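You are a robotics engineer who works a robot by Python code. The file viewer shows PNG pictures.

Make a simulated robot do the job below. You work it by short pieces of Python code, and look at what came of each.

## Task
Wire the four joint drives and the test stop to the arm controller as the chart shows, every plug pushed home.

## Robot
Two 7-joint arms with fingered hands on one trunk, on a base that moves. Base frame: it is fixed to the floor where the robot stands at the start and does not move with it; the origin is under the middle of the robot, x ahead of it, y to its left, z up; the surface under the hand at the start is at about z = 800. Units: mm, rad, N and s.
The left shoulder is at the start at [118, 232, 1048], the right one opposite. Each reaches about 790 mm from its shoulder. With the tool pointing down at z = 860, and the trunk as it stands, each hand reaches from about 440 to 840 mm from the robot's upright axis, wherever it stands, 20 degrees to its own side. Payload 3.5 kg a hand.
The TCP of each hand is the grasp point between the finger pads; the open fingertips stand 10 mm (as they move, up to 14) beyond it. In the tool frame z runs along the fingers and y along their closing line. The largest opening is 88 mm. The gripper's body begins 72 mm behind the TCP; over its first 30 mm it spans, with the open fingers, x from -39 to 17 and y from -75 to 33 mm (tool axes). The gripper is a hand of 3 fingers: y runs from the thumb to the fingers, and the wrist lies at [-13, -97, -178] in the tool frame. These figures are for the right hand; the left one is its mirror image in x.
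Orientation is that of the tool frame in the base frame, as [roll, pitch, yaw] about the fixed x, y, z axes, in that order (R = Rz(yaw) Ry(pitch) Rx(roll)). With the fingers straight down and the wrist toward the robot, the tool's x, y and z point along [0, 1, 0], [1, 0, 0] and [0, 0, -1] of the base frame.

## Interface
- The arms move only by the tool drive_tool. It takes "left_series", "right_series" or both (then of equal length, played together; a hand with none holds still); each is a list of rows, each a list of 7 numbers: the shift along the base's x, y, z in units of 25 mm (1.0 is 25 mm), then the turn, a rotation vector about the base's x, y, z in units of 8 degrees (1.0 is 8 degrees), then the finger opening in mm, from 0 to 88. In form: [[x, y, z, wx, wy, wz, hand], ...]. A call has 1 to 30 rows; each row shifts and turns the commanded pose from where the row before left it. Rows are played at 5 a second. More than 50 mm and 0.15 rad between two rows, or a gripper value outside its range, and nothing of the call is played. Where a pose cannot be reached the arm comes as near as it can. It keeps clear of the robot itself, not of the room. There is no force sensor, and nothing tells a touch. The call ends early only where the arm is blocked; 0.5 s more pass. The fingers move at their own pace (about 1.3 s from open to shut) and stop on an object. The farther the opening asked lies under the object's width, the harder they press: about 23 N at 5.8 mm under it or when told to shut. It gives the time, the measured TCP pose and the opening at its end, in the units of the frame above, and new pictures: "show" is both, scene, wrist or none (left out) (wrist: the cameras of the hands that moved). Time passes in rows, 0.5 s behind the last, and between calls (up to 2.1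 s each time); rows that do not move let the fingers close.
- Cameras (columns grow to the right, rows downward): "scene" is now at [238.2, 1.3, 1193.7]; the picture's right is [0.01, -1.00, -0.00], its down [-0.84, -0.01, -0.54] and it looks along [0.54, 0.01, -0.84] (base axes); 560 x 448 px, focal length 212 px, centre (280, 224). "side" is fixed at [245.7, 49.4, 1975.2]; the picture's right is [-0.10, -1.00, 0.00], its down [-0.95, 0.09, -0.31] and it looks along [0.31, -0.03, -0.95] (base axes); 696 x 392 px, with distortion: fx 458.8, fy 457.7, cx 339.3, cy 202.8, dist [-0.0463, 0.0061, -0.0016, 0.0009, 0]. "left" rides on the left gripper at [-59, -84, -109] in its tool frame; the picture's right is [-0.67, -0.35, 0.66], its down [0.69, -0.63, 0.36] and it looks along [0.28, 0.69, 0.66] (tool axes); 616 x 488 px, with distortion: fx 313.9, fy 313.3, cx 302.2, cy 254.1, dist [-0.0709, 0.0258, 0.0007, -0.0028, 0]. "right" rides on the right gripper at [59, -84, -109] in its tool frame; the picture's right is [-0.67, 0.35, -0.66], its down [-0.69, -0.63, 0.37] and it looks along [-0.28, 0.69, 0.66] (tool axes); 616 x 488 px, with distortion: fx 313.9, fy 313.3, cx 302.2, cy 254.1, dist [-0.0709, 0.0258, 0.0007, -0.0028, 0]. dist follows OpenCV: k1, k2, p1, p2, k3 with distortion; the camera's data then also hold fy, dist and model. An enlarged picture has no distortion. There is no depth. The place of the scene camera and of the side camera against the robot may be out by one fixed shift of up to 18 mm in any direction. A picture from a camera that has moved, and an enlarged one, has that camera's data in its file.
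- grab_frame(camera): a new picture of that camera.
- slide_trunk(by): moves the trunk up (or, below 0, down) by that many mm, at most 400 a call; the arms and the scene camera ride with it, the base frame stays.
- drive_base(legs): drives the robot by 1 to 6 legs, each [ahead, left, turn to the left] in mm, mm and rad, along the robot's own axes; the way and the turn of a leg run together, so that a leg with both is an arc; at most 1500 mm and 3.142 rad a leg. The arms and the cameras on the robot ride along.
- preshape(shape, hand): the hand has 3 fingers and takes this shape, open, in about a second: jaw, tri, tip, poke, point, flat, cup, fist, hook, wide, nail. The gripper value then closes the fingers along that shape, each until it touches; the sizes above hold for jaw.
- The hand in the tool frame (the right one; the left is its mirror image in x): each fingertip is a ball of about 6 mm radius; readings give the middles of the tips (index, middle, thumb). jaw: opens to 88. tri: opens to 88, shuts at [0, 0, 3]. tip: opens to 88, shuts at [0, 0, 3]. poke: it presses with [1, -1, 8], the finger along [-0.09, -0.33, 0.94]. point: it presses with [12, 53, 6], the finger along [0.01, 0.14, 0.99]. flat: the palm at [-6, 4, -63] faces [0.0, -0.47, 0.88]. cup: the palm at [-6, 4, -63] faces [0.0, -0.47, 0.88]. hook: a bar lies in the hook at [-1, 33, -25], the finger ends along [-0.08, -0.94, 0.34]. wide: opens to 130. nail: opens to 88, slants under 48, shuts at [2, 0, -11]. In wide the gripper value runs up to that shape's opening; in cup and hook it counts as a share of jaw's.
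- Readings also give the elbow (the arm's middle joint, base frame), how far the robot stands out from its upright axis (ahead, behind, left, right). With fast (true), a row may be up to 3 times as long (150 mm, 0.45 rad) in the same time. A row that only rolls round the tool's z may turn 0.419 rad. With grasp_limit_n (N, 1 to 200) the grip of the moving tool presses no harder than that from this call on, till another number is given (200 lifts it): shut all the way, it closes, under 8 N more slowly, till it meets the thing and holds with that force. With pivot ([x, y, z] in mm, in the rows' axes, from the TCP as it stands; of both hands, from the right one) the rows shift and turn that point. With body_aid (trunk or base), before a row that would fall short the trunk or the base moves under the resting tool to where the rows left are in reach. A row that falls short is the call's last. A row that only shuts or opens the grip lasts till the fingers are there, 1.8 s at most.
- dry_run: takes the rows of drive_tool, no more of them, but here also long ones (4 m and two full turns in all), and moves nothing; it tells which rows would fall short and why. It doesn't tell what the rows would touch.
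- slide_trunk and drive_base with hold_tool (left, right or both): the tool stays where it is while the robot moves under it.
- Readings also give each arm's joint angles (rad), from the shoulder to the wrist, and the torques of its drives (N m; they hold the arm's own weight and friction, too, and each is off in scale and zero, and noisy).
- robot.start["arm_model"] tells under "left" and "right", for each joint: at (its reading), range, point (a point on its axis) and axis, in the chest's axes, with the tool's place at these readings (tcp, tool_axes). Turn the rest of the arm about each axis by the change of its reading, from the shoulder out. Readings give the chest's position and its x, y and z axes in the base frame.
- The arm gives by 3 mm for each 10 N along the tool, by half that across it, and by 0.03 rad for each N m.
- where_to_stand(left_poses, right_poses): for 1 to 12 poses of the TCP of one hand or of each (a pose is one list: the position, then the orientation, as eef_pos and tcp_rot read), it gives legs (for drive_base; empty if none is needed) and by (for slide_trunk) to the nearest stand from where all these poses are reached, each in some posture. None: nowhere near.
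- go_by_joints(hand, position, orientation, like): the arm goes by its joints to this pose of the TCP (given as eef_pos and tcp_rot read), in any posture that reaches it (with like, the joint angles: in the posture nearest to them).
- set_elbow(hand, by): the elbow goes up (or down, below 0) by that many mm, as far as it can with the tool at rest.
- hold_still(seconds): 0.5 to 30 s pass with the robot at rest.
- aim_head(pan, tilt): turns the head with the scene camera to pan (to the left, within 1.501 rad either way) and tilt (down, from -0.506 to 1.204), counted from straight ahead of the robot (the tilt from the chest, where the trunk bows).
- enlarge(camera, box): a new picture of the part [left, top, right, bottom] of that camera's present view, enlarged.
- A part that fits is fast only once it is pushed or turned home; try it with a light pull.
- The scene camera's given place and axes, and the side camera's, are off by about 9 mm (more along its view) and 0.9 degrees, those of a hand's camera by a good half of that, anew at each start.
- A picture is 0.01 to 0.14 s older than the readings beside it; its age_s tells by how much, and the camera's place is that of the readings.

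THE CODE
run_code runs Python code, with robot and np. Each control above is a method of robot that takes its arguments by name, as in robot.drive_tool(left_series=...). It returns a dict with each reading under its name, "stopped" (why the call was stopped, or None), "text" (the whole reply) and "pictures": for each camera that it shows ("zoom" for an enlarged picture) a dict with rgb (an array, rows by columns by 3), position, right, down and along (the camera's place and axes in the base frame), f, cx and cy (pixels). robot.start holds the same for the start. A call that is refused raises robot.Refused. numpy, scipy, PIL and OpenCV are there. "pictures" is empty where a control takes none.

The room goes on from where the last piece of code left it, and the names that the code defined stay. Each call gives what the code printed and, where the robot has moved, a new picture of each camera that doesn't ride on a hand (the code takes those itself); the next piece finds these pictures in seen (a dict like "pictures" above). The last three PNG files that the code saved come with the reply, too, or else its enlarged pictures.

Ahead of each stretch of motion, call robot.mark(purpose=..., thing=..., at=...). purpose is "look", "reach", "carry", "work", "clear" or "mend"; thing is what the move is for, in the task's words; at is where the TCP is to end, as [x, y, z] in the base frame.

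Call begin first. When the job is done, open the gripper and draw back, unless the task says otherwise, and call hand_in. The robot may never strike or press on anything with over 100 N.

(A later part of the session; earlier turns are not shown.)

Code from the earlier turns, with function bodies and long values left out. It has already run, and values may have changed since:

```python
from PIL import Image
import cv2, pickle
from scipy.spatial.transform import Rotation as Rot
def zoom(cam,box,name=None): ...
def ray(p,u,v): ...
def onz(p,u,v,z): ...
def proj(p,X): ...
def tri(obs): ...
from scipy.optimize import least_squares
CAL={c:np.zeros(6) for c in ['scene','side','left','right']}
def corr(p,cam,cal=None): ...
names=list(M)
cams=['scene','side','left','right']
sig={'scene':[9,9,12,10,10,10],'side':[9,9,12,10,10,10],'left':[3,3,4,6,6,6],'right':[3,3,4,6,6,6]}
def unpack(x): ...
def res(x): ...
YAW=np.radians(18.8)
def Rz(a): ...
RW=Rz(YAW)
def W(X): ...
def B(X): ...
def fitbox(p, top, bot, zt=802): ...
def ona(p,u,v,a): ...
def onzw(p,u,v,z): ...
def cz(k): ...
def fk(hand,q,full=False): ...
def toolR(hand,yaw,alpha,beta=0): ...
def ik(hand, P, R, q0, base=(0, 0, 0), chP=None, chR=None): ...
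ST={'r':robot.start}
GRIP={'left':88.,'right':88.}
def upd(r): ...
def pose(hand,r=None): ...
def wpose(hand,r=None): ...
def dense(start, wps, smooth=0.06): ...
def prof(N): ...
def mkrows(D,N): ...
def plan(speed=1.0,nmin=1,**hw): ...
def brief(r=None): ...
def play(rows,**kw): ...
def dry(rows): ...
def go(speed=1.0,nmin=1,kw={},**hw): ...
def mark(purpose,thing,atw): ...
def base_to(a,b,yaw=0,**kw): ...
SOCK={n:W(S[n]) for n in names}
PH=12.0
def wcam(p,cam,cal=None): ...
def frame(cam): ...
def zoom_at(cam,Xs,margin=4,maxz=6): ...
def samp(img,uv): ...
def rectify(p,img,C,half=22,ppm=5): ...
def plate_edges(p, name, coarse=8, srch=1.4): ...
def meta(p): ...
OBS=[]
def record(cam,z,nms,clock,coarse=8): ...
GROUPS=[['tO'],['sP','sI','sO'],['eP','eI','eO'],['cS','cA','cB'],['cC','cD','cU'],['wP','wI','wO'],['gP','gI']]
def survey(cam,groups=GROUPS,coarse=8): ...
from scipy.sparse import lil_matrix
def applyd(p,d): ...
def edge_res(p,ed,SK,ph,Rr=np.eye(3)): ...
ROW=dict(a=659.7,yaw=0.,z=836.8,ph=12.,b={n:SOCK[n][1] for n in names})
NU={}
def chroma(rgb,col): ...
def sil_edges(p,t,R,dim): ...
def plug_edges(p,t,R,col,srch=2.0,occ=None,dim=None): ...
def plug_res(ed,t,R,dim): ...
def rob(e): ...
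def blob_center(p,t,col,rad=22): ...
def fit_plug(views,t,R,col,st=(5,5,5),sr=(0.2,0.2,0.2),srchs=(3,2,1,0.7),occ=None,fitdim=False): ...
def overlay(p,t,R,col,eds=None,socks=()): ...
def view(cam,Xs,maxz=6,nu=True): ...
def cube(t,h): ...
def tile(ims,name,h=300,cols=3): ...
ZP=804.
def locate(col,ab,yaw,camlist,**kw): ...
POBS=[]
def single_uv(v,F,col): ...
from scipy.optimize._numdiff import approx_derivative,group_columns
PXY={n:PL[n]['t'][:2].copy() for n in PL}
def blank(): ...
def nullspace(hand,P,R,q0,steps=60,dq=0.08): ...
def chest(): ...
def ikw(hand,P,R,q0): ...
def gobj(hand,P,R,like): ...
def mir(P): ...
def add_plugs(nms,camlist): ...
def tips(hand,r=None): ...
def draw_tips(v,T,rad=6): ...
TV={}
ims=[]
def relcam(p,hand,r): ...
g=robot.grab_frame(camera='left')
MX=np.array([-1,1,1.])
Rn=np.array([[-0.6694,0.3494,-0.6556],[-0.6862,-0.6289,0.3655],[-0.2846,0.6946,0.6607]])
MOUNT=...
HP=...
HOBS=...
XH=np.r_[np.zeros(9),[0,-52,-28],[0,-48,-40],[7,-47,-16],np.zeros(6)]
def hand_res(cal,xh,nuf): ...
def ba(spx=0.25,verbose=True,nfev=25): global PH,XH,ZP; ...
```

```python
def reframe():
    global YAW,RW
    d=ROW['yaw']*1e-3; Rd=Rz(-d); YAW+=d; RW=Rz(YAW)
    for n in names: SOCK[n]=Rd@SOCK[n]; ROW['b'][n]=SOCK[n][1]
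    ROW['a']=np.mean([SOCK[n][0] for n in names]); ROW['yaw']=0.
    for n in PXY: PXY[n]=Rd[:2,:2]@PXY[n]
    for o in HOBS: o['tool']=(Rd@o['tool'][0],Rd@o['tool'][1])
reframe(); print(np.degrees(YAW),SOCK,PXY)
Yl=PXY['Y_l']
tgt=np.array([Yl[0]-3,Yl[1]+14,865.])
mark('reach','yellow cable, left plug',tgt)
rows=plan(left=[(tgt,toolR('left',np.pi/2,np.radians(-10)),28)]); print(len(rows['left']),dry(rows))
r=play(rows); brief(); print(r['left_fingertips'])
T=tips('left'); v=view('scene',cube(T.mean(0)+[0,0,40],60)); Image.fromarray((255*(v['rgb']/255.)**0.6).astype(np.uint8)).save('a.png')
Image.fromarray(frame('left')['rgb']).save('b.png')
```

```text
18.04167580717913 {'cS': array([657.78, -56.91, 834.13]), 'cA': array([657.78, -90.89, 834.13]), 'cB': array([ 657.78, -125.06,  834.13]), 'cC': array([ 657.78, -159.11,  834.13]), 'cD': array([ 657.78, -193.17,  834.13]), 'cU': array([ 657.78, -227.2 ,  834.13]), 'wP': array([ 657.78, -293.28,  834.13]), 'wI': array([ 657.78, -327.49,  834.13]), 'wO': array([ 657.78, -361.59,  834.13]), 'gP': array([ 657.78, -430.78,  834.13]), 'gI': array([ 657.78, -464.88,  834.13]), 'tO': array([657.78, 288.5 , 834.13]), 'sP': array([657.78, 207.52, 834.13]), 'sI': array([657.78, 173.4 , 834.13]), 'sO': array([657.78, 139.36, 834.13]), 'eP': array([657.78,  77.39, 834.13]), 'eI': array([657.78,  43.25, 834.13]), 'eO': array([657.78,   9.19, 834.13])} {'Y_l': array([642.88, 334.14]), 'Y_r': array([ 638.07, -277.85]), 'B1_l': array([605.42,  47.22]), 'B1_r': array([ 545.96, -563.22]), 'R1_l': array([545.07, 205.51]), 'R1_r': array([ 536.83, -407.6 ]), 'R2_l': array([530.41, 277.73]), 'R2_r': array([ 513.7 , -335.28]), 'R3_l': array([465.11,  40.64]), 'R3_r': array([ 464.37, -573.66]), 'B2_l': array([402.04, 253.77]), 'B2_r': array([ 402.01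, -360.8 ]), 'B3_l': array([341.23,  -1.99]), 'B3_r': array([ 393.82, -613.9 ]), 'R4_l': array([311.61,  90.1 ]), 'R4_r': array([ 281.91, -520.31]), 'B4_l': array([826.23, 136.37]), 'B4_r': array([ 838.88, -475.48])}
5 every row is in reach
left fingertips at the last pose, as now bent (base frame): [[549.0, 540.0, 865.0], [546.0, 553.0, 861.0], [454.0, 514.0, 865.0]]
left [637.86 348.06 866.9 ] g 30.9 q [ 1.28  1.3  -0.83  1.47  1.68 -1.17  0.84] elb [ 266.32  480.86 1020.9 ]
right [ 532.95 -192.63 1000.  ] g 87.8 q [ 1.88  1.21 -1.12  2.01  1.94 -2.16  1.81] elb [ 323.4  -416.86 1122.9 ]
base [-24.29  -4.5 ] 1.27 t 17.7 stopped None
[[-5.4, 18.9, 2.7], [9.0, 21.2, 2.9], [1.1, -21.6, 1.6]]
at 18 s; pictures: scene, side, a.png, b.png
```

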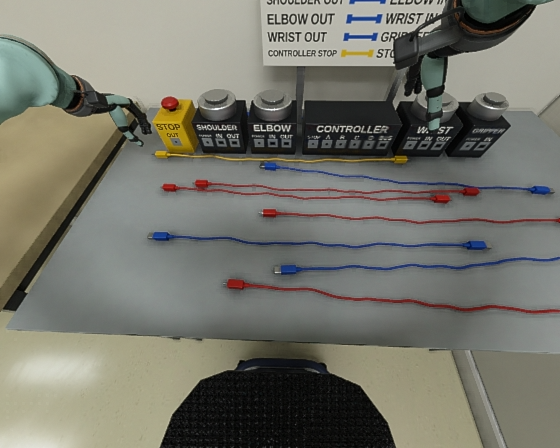

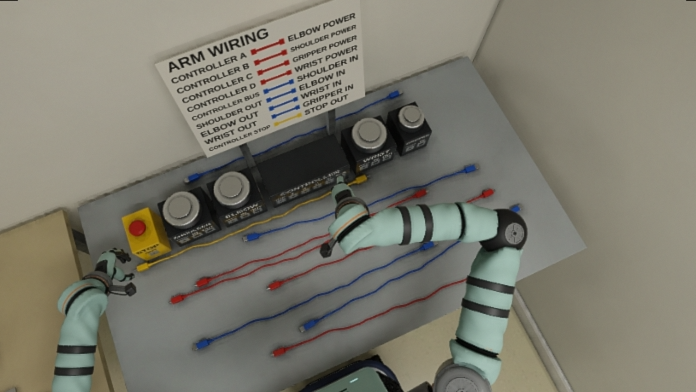

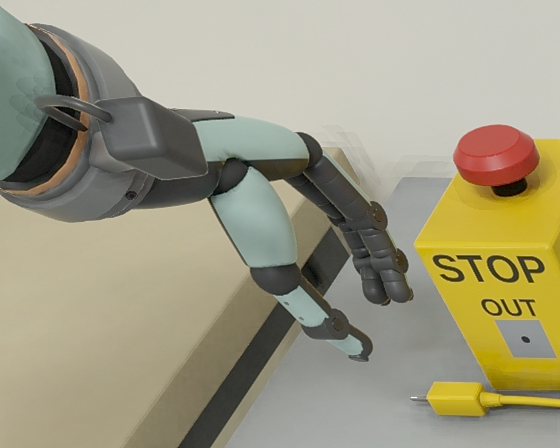

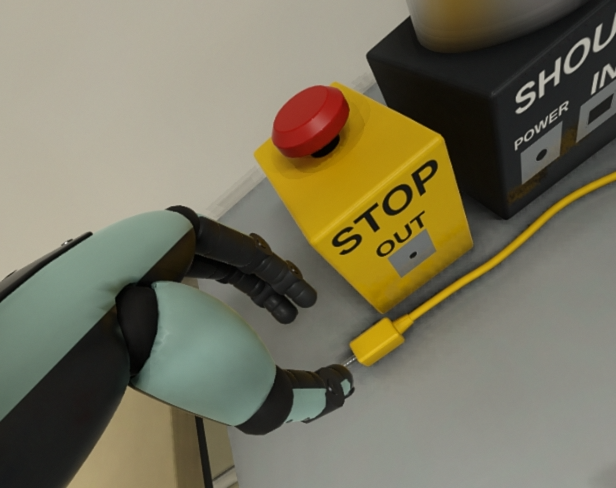

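```python
P,R=wpose('left'); vl=wcam(frame('left'),'left')
def toolplane(p,uv,x):
    o,d=ray(p,*uv); o=R.T@(o-P); d=R.T@d; return o+d*(x-o[0])/d[0]
for nm,uv,x in [('MCP',(310,150),-5),('PIP',(378,214),-12),('DIP',(402,260),-11.5),('tip',(400,291),-5.4),('thIP',(338,325),-8),('thMCP',(275,278),0),('thtip',(358,347),1),('thbase',(230,178),0)]:
    print(nm,toolplane(v,uv,x))
for nm,a,b in [('PIP',(378,214),(258,241)),('DIP',(402,260),(292,269)),('tip',(400,291),(304,295)),('mid',(376,292),(285,311))]:
    X,e=tri([(v,*a),(vl,*b)]); print(nm,R.T@(X-P),e)
survey('left',[['tO'],['sP']],coarse=3); survey('scene',GROUPS[:4],coarse=3); add_plugs(['Y_l'],['left','scene']); s=ba(); print(PXY['Y_l'],SOCK['tO'])
v2=view('left',cube(T.mean(0),30)); Image.fromarray(draw_tips(v2,T)).save('a.png')
vl=applyd(wcam(frame('left'),'left'),NU[('left',ST['r']['clock'])])
print([ona(dict(vl,position=B(vl['position']),right=B(vl['right']),down=B(vl['down']),along=B(vl['along'])),*uv,657.8) for uv in [(314,240),(384,313),(441,135),(473,246)]])
```

```text
MCP [ -5.    33.59 -59.83]
PIP [-12.    36.34 -25.37]
DIP [-11.5   30.15  -4.47]
tip [-5.4  21.34  6.23]
thIP [ -8.   -31.01 -12.34]
thMCP [  0.   -33.01 -39.92]
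thtip [  1.   -21.36   6.27]
thbase [  0.   -13.25 -74.52]
PIP [ -9.88  40.04 -24.52] [0.9812005465053687, 0.9812005465054028]
DIP [-7.45 35.28 -1.86] [0.18892043428922708, 0.18892043428922467]
tip [-1.   26.94  9.2 ] [0.34271578181240947, 0.342715781812327]
mid [12.52 27.34  7.97] [0.3014975294023711, 0.30149752940236724]
left ['tO'] 8; left ['sP'] 8; 
scene ['tO'] 8; scene ['sP', 'sI', 'sO'] 24; scene ['eP', 'eI', 'eO'] 24; scene ['cS', 'cA', 'cB'] 24; 
Y_l left; Y_l scene; rms 0.168 0.9 0.48 row [657.96  -0.1  834.1   12.08] cS -56.89 ZP 806.27 sd [1.11 1.34 1.1  0.03 0.47] 1.13
scene [  2.99   9.63   7.62 -15.1  -14.96  -5.25] sd [0.82 0.96 1.14 1.21 1.24 1.49]
side [ 7.59 -1.31 11.96  2.85  4.18  2.41] sd [1.55 2.12 2.16 2.38 2.17 2.31]
left [-2.12 -7.46  9.54  4.27 15.07 13.33] sd [0.65 0.58 1.   1.2  1.13 1.26]
right [  3.68  -3.58  -7.34 -22.58  -6.22 -12.28] sd [0.67 0.63 1.05 1.52 1.25 1.36]
nuis rms [0.82 1.21 0.4  1.39 1.67 0.99] XH [  0.     0.27   0.55   0.27  -0.27   0.     0.87  -0.39   0.76   1.74 -48.57 -29.89   2.43 -45.73 -37.99   8.96 -45.99 -17.95   0.36  -0.19   0.25
  -1.22  -0.67  -1.56]
[643.12 334.26] [657.99 288.57 834.1 ]
[array([657.8 , 320.6 , 889.31]), array([657.8 , 321.48, 801.35]), array([657.8 , 255.96, 890.02]), array([657.8 , 255.28, 801.24])]
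at 18 s; pictures: a.png
```

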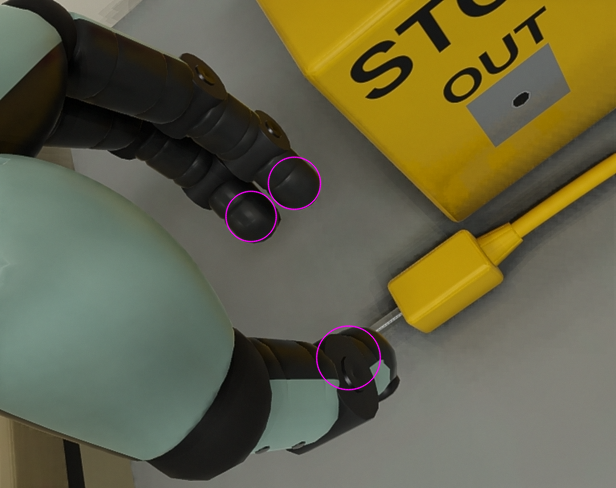

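```python
def topview(cam,a0,a1,b0,b1,z=801.5,ppm=1.2,nt=(2,3)):
    aa,bb=np.meshgrid(np.arange(a1,a0,-1/ppm),np.arange(b1,b0,-1/ppm),indexing='ij'); X=np.stack([aa,bb,np.full_like(aa,z)],-1)
    out=np.zeros((*aa.shape,3),np.uint8)
    for I in np.array_split(np.arange(aa.shape[0]),nt[0]):
        for J in np.array_split(np.arange(aa.shape[1]),nt[1]):
            sub=X[I[0]:I[-1]+1,J[0]:J[-1]+1]; v=view(cam,sub[[0,0,-1,-1],[0,-1,0,-1]])
            if v is None: continue
            uv=(proj(v,sub.reshape(-1,3)).reshape(*sub.shape[:2],2)-.5).astype(np.float32)
            out[I[0]:I[-1]+1,J[0]:J[-1]+1]=cv2.remap(v['rgb'],uv[...,0],uv[...,1],cv2.INTER_LINEAR)
    for a in range(int(np.ceil(a0/100))*100,int(a1),100):
        y=int((a1-a)*ppm); out[y,::4]=255; cv2.putText(out,str(a),(2,y-2),0,0.4,(255,255,255),1)
    for b in range(int(np.ceil(b0/100))*100,int(b1),100):
        x=min(int((b1-b)*ppm),out.shape[1]-1); out[::4,x]=255; cv2.putText(out,str(b),(x+2,out.shape[0]-4),0,0.4,(255,255,255),1)
    return out
Image.fromarray(topview('scene',230,690,-660,450)).save('a.png')
```

```text
at 18 s; pictures: a.png
```

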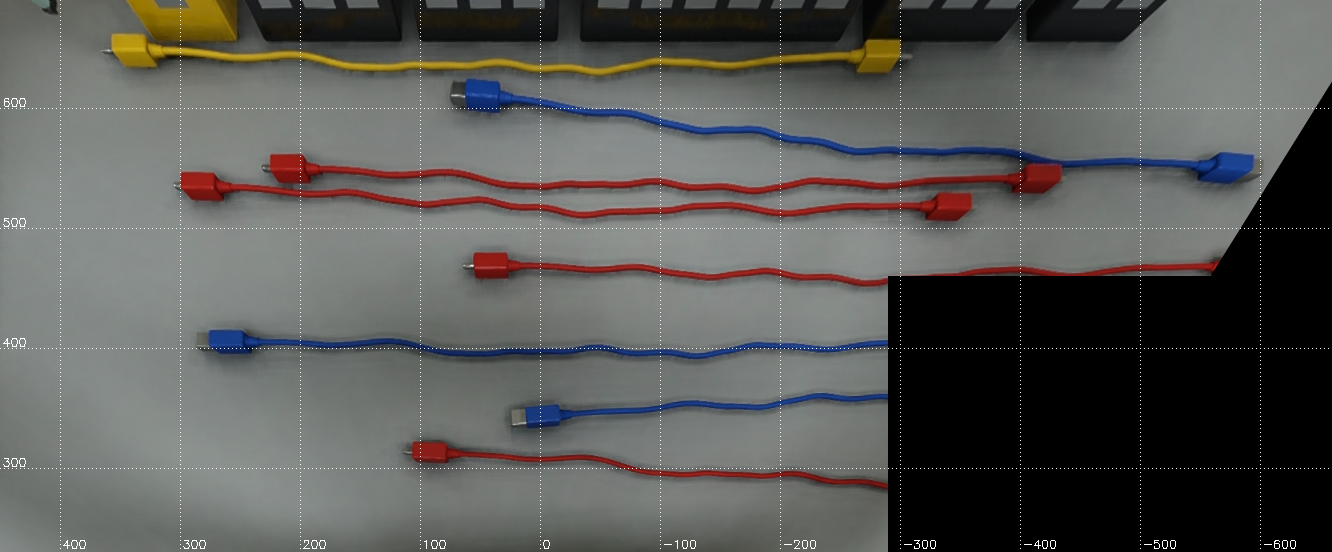

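```python
EST={}
def mountM(hand):
    m=MOUNT[hand]; R=np.stack([m['right'],m['down'],m['along']],1); U,_,Vt=np.linalg.svd(R); return m['position'],U@Vt
def est(hand):
    k=(hand,ST['r']['clock'])
    if k not in EST:
        P,R=wpose(hand); p=frame(hand); mp,mR=mountM(hand)
        Rc=RW.T@np.stack([p['right'],p['down'],p['along']],1)@mR.T
        Rm=Rot.from_matrix(np.stack([R,Rc])).mean().as_matrix(); Pc=W(p['position'])-Rm@mp
        EST[k]=((P+Pc)/2,Rm)
    return EST[k]
def mounted(z,hand,tool):
    P,R=tool; mp,mR=mountM(hand); p=dict(z); Rc=R@mR
    p.update(position=P+R@mp,right=Rc[:,0],down=Rc[:,1],along=Rc[:,2]); q=corr(p,hand); q['cam']=hand; q['raw']=z; return q
def hview(hand,Xs,maxz=6):
    z=zoom_at(hand,Xs,maxz=maxz); return None if z is None else mounted(z,hand,est(hand))
def plan(speed=1.0,nmin=1,**hw):
    D={h:dense((*est(h),GRIP[h]),w) for h,w in hw.items()}
    N=max(nmin,int(np.ceil(max(d[3] for d in D.values())/speed)))
    while True:
        rows={h:mkrows(d,N) for h,d in D.items()}
        A=np.concatenate([np.array(r) for r in rows.values()])
        if np.linalg.norm(A[:,:3],axis=1).max()<=1.95*speed and np.linalg.norm(A[:,3:6],axis=1).max()<=1.06*min(1,speed*1.5): return rows
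        N+=1
def go(speed=1.0,nmin=1,kw={},**hw):
    r=play(plan(speed,nmin,**hw),**kw)
    for h,w in hw.items():
        P,R=est(h); print(h,'err',P-w[-1][0],np.degrees(Rot.from_matrix(R@w[-1][1].T).as_rotvec()),'g',r[h+'_gripper_width'],'q567',r[h+'_joint angles'][4:])
    return r
def etips(hand):
    P,R=est(hand); return np.array(ST['r'][hand+'_fingertips'])@R.T+P
def finger_occ(hands):
    # capsules of the fingers; a point is hidden or doubtful if its ray passes near one
    caps=[]
    for h in hands:
        P,R=est(h); T=np.array(ST['r'][h+'_fingertips'])
        for i in(0,1):
            d=T[i]+[0,9,-10]; pp=T[i]+[0,15,-31]; caps+=[(T[i],d,6.3),(d,pp,7.5)]
        caps+=[(T[2],T[2]+[0,-10,-17],7.0),(T[2]+[0,-10,-17],T[2]+[0,-13,-42],8.5)]
        caps=[(a,b,r) if len(c)>3 else (a@R.T+P,b@R.T+P,r,h) for c in caps for a,b,r in [c[:3]]] if False else [c if len(c)>3 else (c[0]@R.T+P,c[1]@R.T+P,c[2],h) for c in caps]
    pts=np.concatenate([c[0]+(c[1]-c[0])*np.linspace(0,1,6)[:,None] for c in caps]); rad=np.repeat([c[2] for c in caps],6)
    def occ(p,X):
        o=p['position']; d=X-o; L=np.linalg.norm(d); d=d/L; s=(pts-o)@d; e=np.linalg.norm(pts-o-s[:,None]*d,axis=1)
        return bool(((e<rad+0.3)&(s<L+1)).any())
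    return occ
def look_plug(hand,col,ab,yaw,rad=20,sz=0.7):
    t=np.array([*ab,ZP]); v=hview(hand,cube(t,[24,24,10])); c=blob_center(v,t,col,rad=rad)
    if c is not None: t=onz(v,*c,ZP)
    F=fit_plug([v],t,Rz(yaw),col,st=(6,6,sz),sr=(0.02,0.02,0.3),occ=finger_occ([hand])); F['views']=[v]; F['yaw']=np.arctan2(F['R'][1,0],F['R'][0,0])
    print(hand,col,F['t'],round(np.degrees(F['yaw']),1),F['n'],round(F['rms'],2),'sd',F['sd'][:3]); return F
F=look_plug('left','Y',PXY['Y_l'],np.pi/2); print(est('left')[0])
tgt=F['t']+[0.5,3.0,5.0]
mark('reach','yellow cable, left plug',tgt)
r=go(speed=0.5,left=[(tgt,toolR('left',np.pi/2,np.radians(-10)),28)])
print(etips('left'))
v=hview('left',cube(F['t'],30)); vs=view('scene',cube(F['t']+[0,0,20],40)); tile([draw_tips(v,etips('left')),vs['rgb']],'a.png',h=448)
```

```text
left Y [644.01 334.51 806.96] 89.5 [5] 0.23 sd [0.22 0.12 0.49]
[638.58 348.49 866.5 ]
left err [2.36 0.17 0.26] [-0.07  0.06  0.01] g 27.7 q567 [1.562, -1.068, 0.831]
[[665.77 331.9  810.49]
 [666.87 345.76 807.32]
 [626.07 337.59 808.91]]
at 19 s; pictures: scene, side, a.png
```

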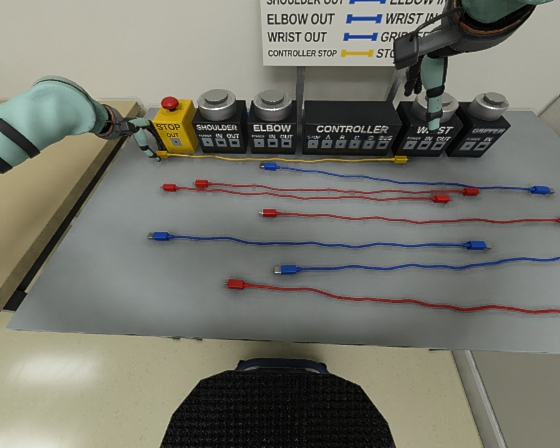

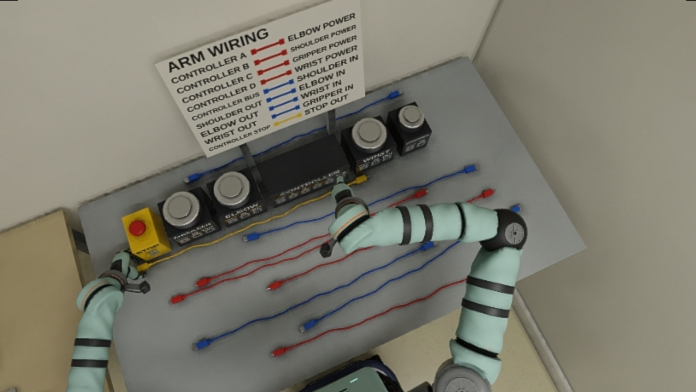

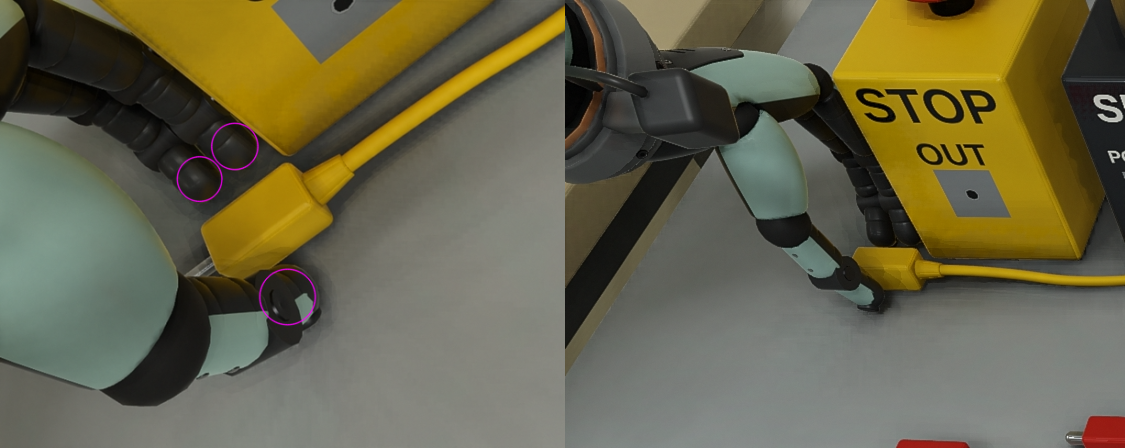

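```python
F2=look_plug('left','Y',F['t'][:2],np.pi/2)
def grip(hands,g,**kw):
    return play({h:[[0,0,0,0,0,0,float(g)]] for h in hands},**kw)
r=grip(['left'],0); print(r['left_gripper_width'],r['left_fingertips'],r['clock'])
F3=look_plug('left','Y',F['t'][:2],np.pi/2,rad=0); P,R=est('left'); print(R.T@(F3['t']-P))
v=F3['views'][0]; vs=view('scene',cube(F['t'],25)); tile([overlay(v,F3['t'],F3['R'],'Y',F3['eds'][0]),vs['rgb']],'a.png',h=448)
```

```text
left Y [644.14 334.85 807.4 ] 89.7 [5] 0.31 sd [0.24 0.14 0.39]
11.5 [[-4.8, 9.7, 3.0], [9.5, 10.5, 3.1], [-0.5, -11.8, 1.7]] 20.3
left Y [646.26 335.15 807.3 ] 87.8 [5] 0.37 sd [0.3  0.14 0.47]
[-1.95 -0.88  5.35]
at 20 s; pictures: scene, side, a.png
```

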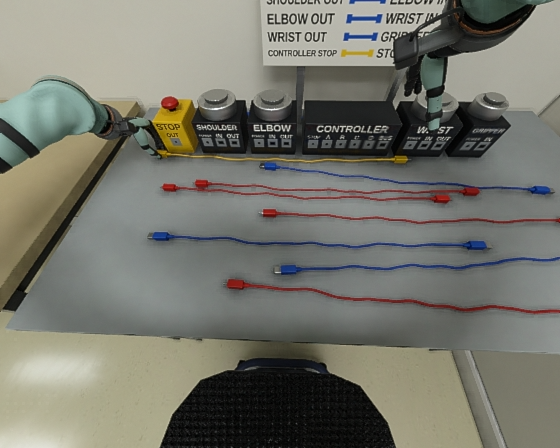

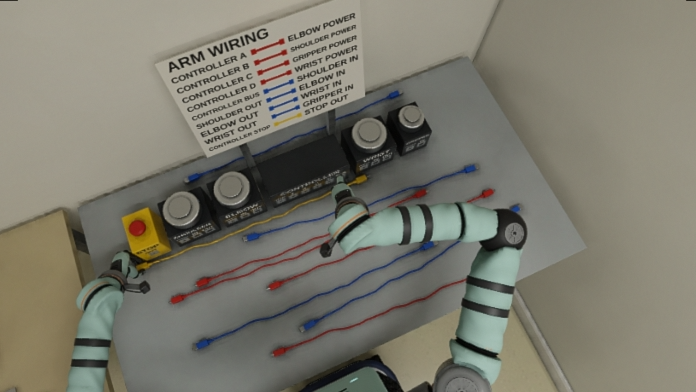

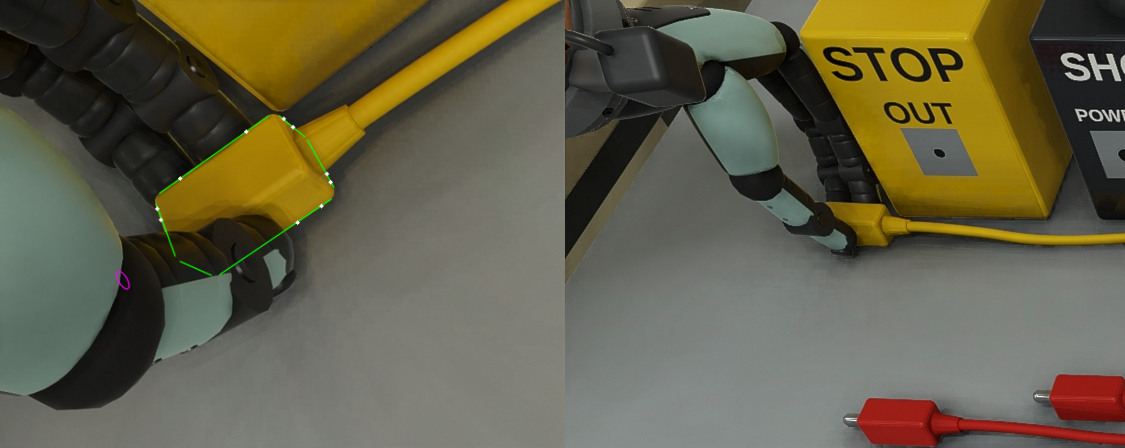

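```python
tgt=np.array([420,385,980.])
mark('carry','yellow cable, drawn away from the boxes',tgt)
rows=plan(speed=0.7,left=[(np.array([615,342,850.]),toolR('left',np.radians(92),np.radians(-10)),0),(tgt,toolR('left',np.radians(100),np.radians(0)),0)])
print(dry(rows)); r=play(rows); brief()
Image.fromarray(topview('scene',440,690,-450,450,nt=(1,3))).save('a.png')
```

```text
every row is in reach
left fingertips at the last pose, as now bent (base frame): [[291.0, 495.0, 976.0], [285.0, 508.0, 976.0], [269.0, 490.0, 977.0]]
left [419.97 381.38 979.4 ] g 8.6 q [ 1.26  2.15 -0.77  2.28  1.93 -1.21  1.22] elb [  62.43  505.84 1169.8 ]
right [ 533.32 -192.44  999.5 ] g 87.8 q [ 1.88  1.2  -1.12  2.    1.94 -2.16  1.8 ] elb [ 324.11 -414.67 1123.  ]
base [-24.32  -4.59] 1.27 t 22.8 stopped None
at 23 s; pictures: scene, side, a.png
```

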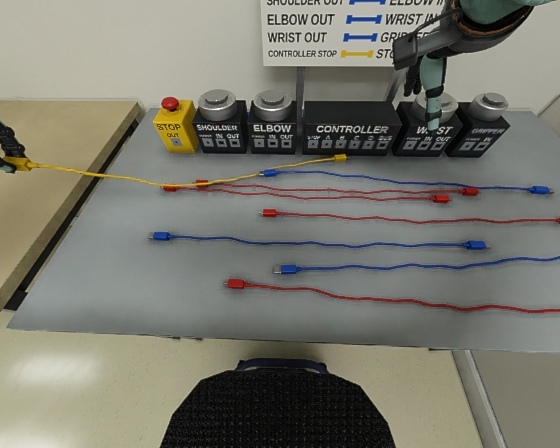

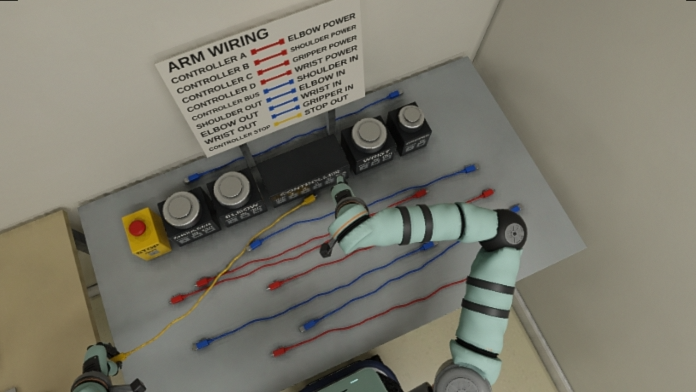

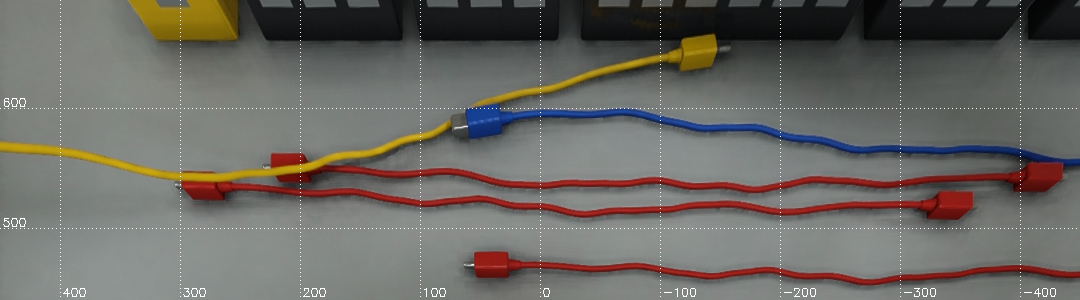

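```python
print(ST['r']['left_fingertips'])
P,R=est('left'); v=hview('left',cube(P,25)); vs=view('scene',cube(np.array([590,50,805.]),35)); vd=view('side',cube(np.array([590,50,805.]),40))
tile([v['rgb'],vs['rgb'],vd['rgb']],'a.png',h=400)
```

```text
[[-6.9, 9.4, 3.0], [10.2, 11.2, 2.5], [0.9, -10.8, 1.5]]
at 23 s; pictures: a.png
```

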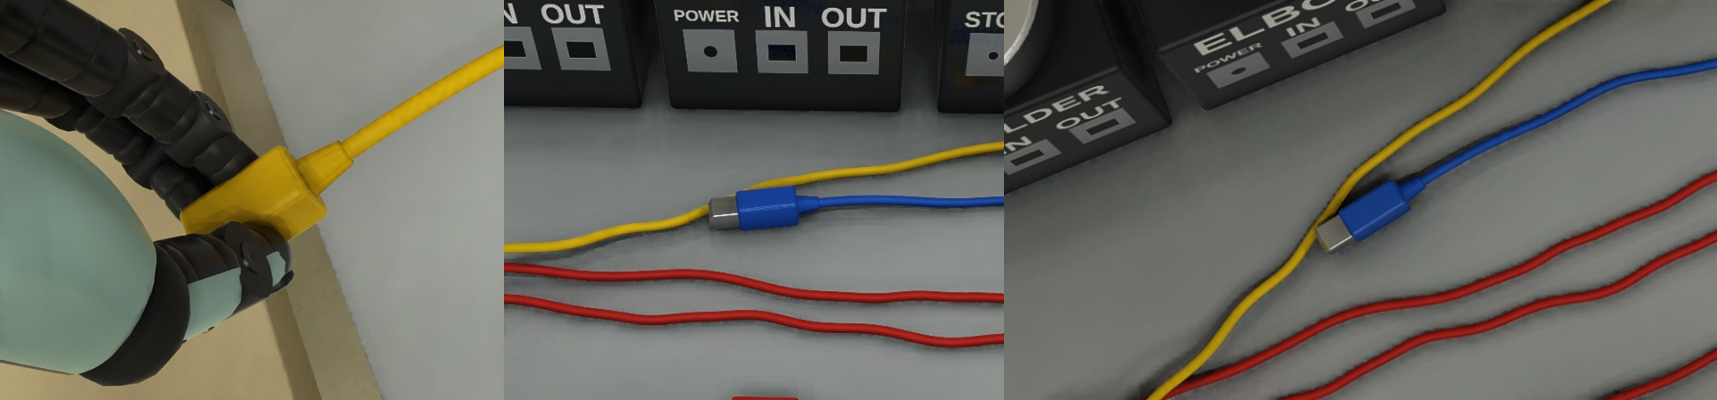

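```python
def rel(hand,F):
    P,R=est(hand); return R.T@(F['t']-P),R.T@F['R']
R_rel0=toolR('left',np.pi/2,np.radians(-10)).T@Rz(np.radians(88)); t_rel0=np.array([-1.95,-0.88,5.35])
P,R=est('left'); v=hview('left',cube(P+R@t_rel0,18)); ims=[]
for roll in(0,-15,15):
    G=fit_plug([v],P+R@t_rel0,R@R_rel0@Rot.from_rotvec([np.radians(roll),0,0]).as_matrix(),'Y',st=(3,1.5,3),sr=(0.3,0.3,0.1),occ=finger_occ(['left']))
    t,Rr=rel('left',G); print(t,np.degrees(Rot.from_matrix(R_rel0.T@Rr).as_rotvec()),G['n'],G['rms'],G['sd'][:3],np.degrees(G['sd'][3:6])); ims.append(overlay(v,G['t'],G['R'],'Y',G['eds'][0]))
tile([v['rgb'],ims[0]],'a.png',h=488)
```

```text
[-1.29 -0.98  4.25] [ 4.07 -2.77 -0.34] [3] 0.09394062601656483 [1.23 0.96 1.9 ] [10.89  3.89  2.65]
[-1.38 -0.58  3.95] [-11.39  -6.42   1.29] [2] 0.0253007283087079 [1.36 0.99 1.99] [16.09  3.98  0.91]
[-1.33 -1.13  4.14] [ 9.03 -1.48 -1.18] [3] 0.08944536025922574 [1.21 0.95 1.91] [7.13 3.02 3.04]
at 23 s; pictures: a.png
```

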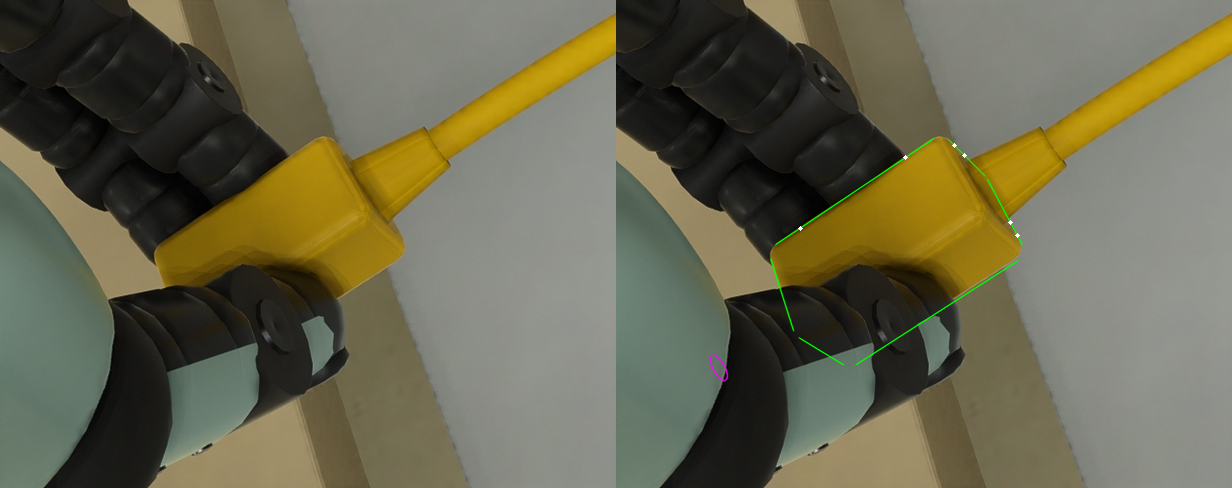

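```python
tgt=np.array([425,425,1075.])
mark('carry','yellow cable, drawn away from the boxes',tgt)
rows=plan(speed=0.5,left=[(tgt,toolR('left',np.radians(100),np.radians(5)),0)])
print(dry(rows)); r=play(rows); brief()
Image.fromarray(topview('scene',440,690,-450,450,nt=(1,3))).save('a.png')
```

```text
every row is in reach
left fingertips at the last pose, as now bent (base frame): [[281.0, 540.0, 1071.0], [276.0, 551.0, 1073.0], [261.0, 534.0, 1072.0]]
left [ 423.27  425.74 1075.6 ] g 8.2 q [ 1.28  2.12 -0.53  2.    2.21 -1.59  1.08] elb [  70.8   507.95 1170.8 ]
right [ 533.23 -192.41  999.7 ] g 87.8 q [ 1.88  1.21 -1.12  2.    1.94 -2.16  1.8 ] elb [ 323.5  -417.52 1124.  ]
base [-24.29  -4.5 ] 1.27 t 24.7 stopped None
at 25 s; pictures: scene, side, a.png
```

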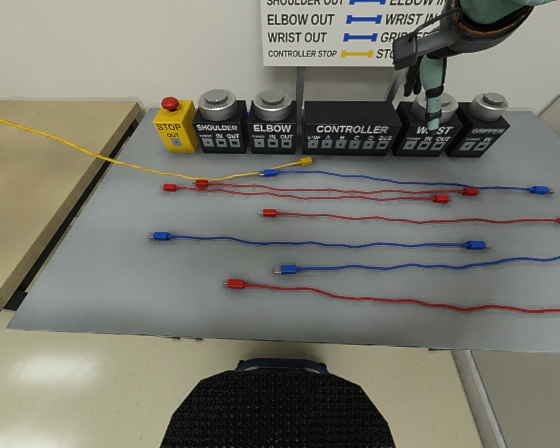

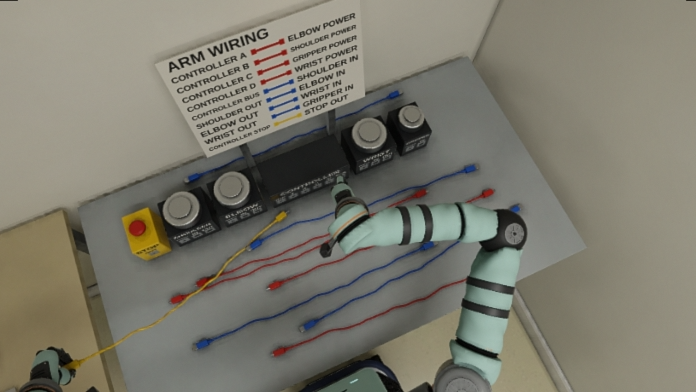

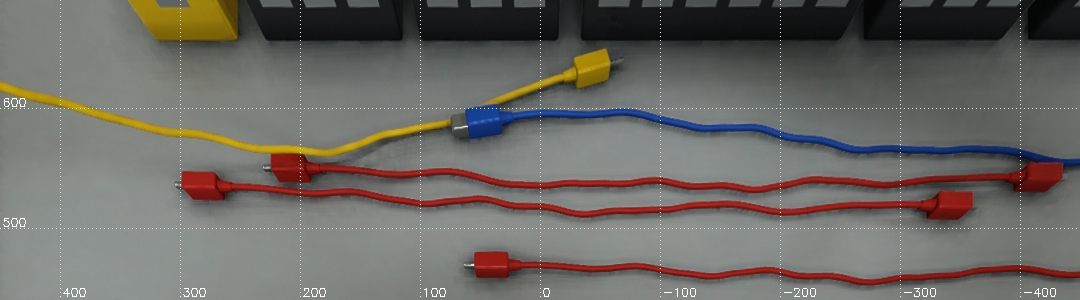

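```python
tgt=est('left')[0]+[-3,10,28]
mark('carry','yellow cable, drawn away from the boxes',tgt)
r=go(speed=0.4,left=[(tgt,toolR('left',np.radians(100),np.radians(5)),0)])
survey('scene',GROUPS[2:5],coarse=3)
def reg_scene(nms=None,cam='scene',coarse=3,groups=None):
    # fit this stop's small pose error of a camera to the socket plates it sees
    k=(cam,ST['r']['clock']); ob=[o for o in OBS if (o['cam'],o['clock'])==k]
    def f(d): return np.concatenate([rob(edge_res(applyd(wcam(o['meta'],cam),d),o['edges'],SOCK,PH)/0.3) for o in ob]+[d/[1,1,1,2,2,2]])
    s=least_squares(f,np.zeros(6)); NU[k]=s.x; return s.x,float(np.std(s.fun[:-6])) if ob else 0
print(reg_scene())
def locate(col,ab,yaw,camlist,rad=22,**kw):
    t=np.array([*ab,ZP]); vs=[v for v in (view(c,cube(t,[rad+4,rad+4,10])) for c in camlist) if v is not None]
    cs=[(v,blob_center(v,t,col,rad)) for v in vs]; cs=[(v,c) for v,c in cs if c is not None]
    if cs: t=np.mean([onz(v,*c,ZP) for v,c in cs],0)
    vs=[v for v,c in cs]
    F=fit_plug(vs,t,Rz(yaw),col,st=(6,6,0.7),sr=(0.02,0.02,0.3),**kw); F['views']=vs; F['yaw']=np.arctan2(F['R'][1,0],F['R'][0,0])
    print(col,F['t'],round(np.degrees(F['yaw']),1),[v['cam'] for v in vs],F['n'],round(F['rms'],2)); return F
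FYr=locate('Y',(619,-18),np.radians(-72),['scene','side'])
tile([overlay(v,FYr['t'],FYr['R'],'Y') for v in FYr['views']],'a.png',h=390)
```

```text
left err [-1.38 -0.48 -0.64] [ 0.03 -0.07  0.24] g 7.7 q567 [2.283, -1.74, 1.1]
scene ['eP', 'eI', 'eO'] 24; scene ['cS', 'cA', 'cB'] 24; scene ['cC', 'cD', 'cU'] 24; 
(array([-0.29, -0.06, -0.6 , -1.4 , -0.97,  0.63]), 0.47633768085583206)
Y [621.29 -15.54 805.54] -69.7 ['scene', 'side'] [6, 5] 0.31
at 26 s; pictures: scene, side, a.png
```

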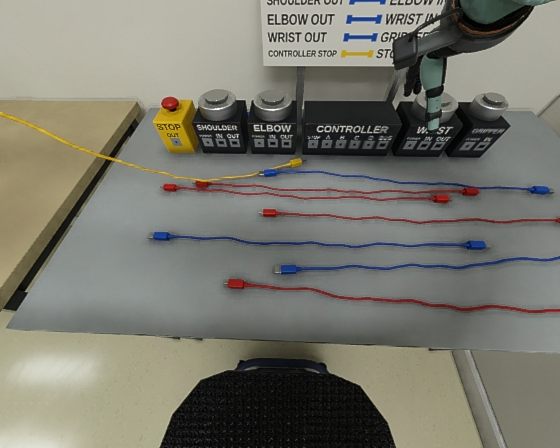

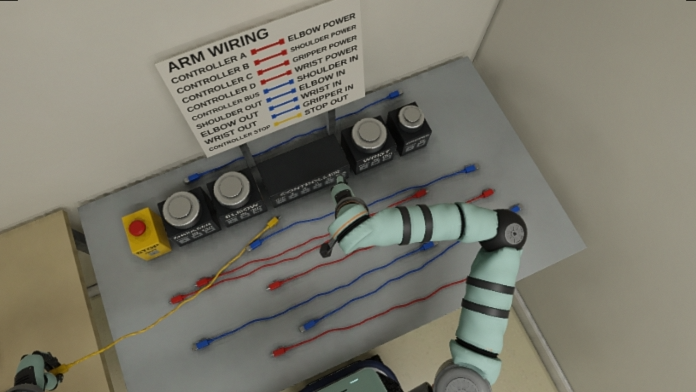

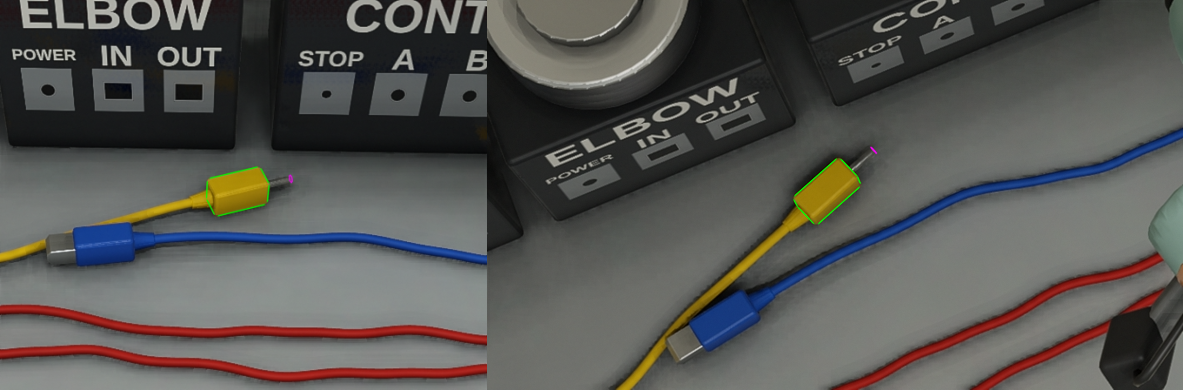

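```python
print(ST['r']['left_fingertips'],ST['r']['left_gripper_width'])
old=v
P,R=est('left'); v=hview('left',cube(P+R@t_rel0,18))
G=fit_plug([v],P+R@t_rel0,R@R_rel0,'Y',st=(3,1.5,3),sr=(0.3,0.3,0.1))
t,Rr=rel('left',G); print(t,np.degrees(Rot.from_matrix(R_rel0.T@Rr).as_rotvec()),G['n'],G['rms'],G['sd'][:3],np.degrees(G['sd'][3:6]))
print(old['f'],old['cx'],old['cy'],v['f'],v['cx'],v['cy'])
tile([old['rgb'],draw_tips(v,etips('left'))],'a.png',h=488)
```

```text
[[-4.0, 9.4, 3.6], [9.5, 10.3, 2.9], [-0.3, -10.2, 1.8]] 7.7
[-2.01 -0.42  5.06] [ 0.49 -2.14 -0.35] [1] 0.003802543721961507 [1.6  1.5  2.57] [17.02  7.71  5.13]
1112.5 219.7 -38.8 1139.0 219.5 -39.7
at 26 s; pictures: a.png
```

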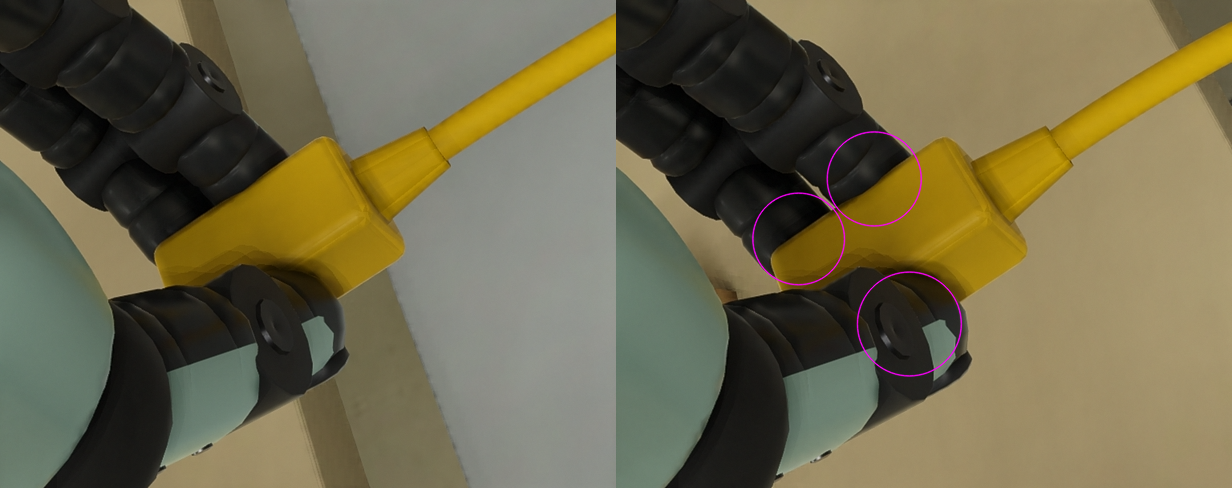

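```python
AL=np.radians(16)
def grasp_pose(hand,t,yaw,al=None,beta=0,back=4.5,up=4.2):
    al=AL if al is None else al
    R=toolR(hand,yaw,al,beta*(1 if hand=='right' else -1)); d=np.array([np.cos(yaw),np.sin(yaw),0])
    return np.array(t)-d*back+[0,0,up]+R[:,1]*0.5,R
yl=np.radians(106); Rset=Rz(yl)@R_rel0.T; Pset=np.array([435,408,ZP+0.3])-Rset@np.array([-1.6,-0.7,4.8])
Pg,Rg=grasp_pose('right',[*FYr['t'][:2],ZP],FYr['yaw'],beta=np.radians(5),up=3.5)
hov=Pg+[-10,0,50]
mark('carry','yellow cable, left plug set down to regrip',Pset)
rows=plan(speed=0.8,left=[(Pset+[0,0,40],Rset,0),(Pset,Rset,0)],right=[(hov,Rg,26)])
print(len(rows['left']),dry(rows))
```

```text
9 every row is in reach
left fingertips at the last pose, as now bent (base frame): [[298.0, 529.0, 807.0], [291.0, 540.0, 805.0], [280.0, 520.0, 808.0]]
right fingertips at the last pose, as now bent (base frame): [[619.0, 212.0, 862.0], [628.0, 202.0, 865.0], [544.0, 147.0, 856.0]]
at 26 s; pictures: scene, side
```

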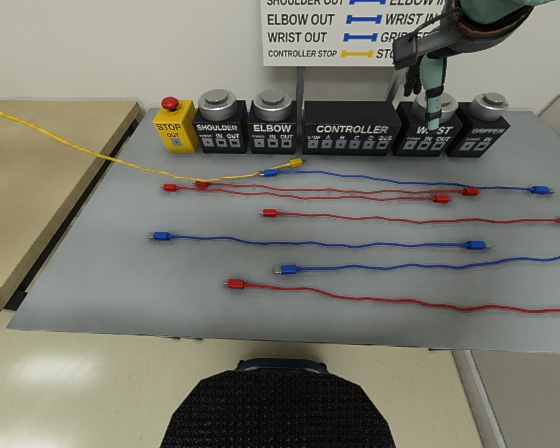

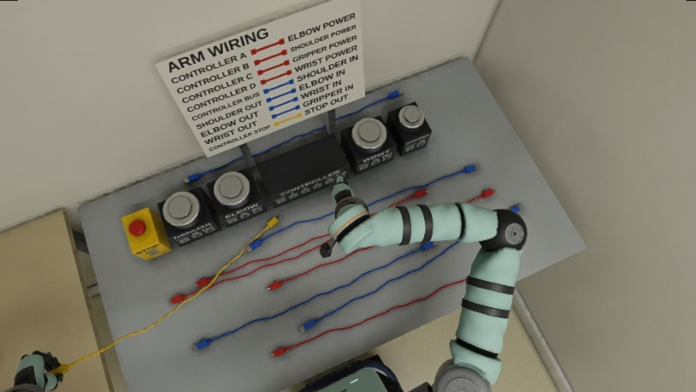

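```python
GRIP['right']=26
r=go(speed=0.7,left=[(Pset+[0,0,40],Rset,0),(Pset,Rset,0)],right=[(hov,Rg,26)]); brief()
survey('right',GROUPS[1:4],coarse=3)
FYr=look_plug('right','Y',FYr['t'][:2],FYr['yaw'])
FYl=look_plug('left','Y',(435,408),yl,rad=0)
Image.fromarray(frame('right')['rgb']).save('a.png')
tile([overlay(F['views'][0],F['t'],F['R'],'Y',F['eds'][0]) for F in(FYr,FYl)],'b.png',h=400)
```

```text
left err [ 2.56  1.5  -0.27] [ 0.   -0.18 -0.13] g 7.9 q567 [1.079, -0.67, 1.628]
right err [-1.91  2.71  1.12] [-0.11 -0.12  0.11] g 25.3 q567 [1.232, -1.74, 1.45]
left [437.28 411.93 810.8 ] g 7.9 q [ 1.    2.   -1.15  2.24  1.08 -0.67  1.63] elb [ 104.46  524.12 1132.9 ]
right [608.09  -8.76 861.7 ] g 25.3 q [ 1.63  0.62 -1.14  1.62  1.23 -1.74  1.45] elb [ 392.37 -288.72 1009.6 ]
base [-24.29  -4.5 ] 1.27 t 28.3 stopped None
right ['eP', 'eI', 'eO'] 24; right ['cS', 'cA', 'cB'] 8; 
right Y [624.57 -19.2  806.85] -73.5 [6] 0.34 sd [0.43 0.21 0.45]
left Y [437.87 409.97 806.59] 104.5 [5] 0.25 sd [0.23 0.21 0.43]
at 28 s; pictures: scene, side, a.png, b.png
```

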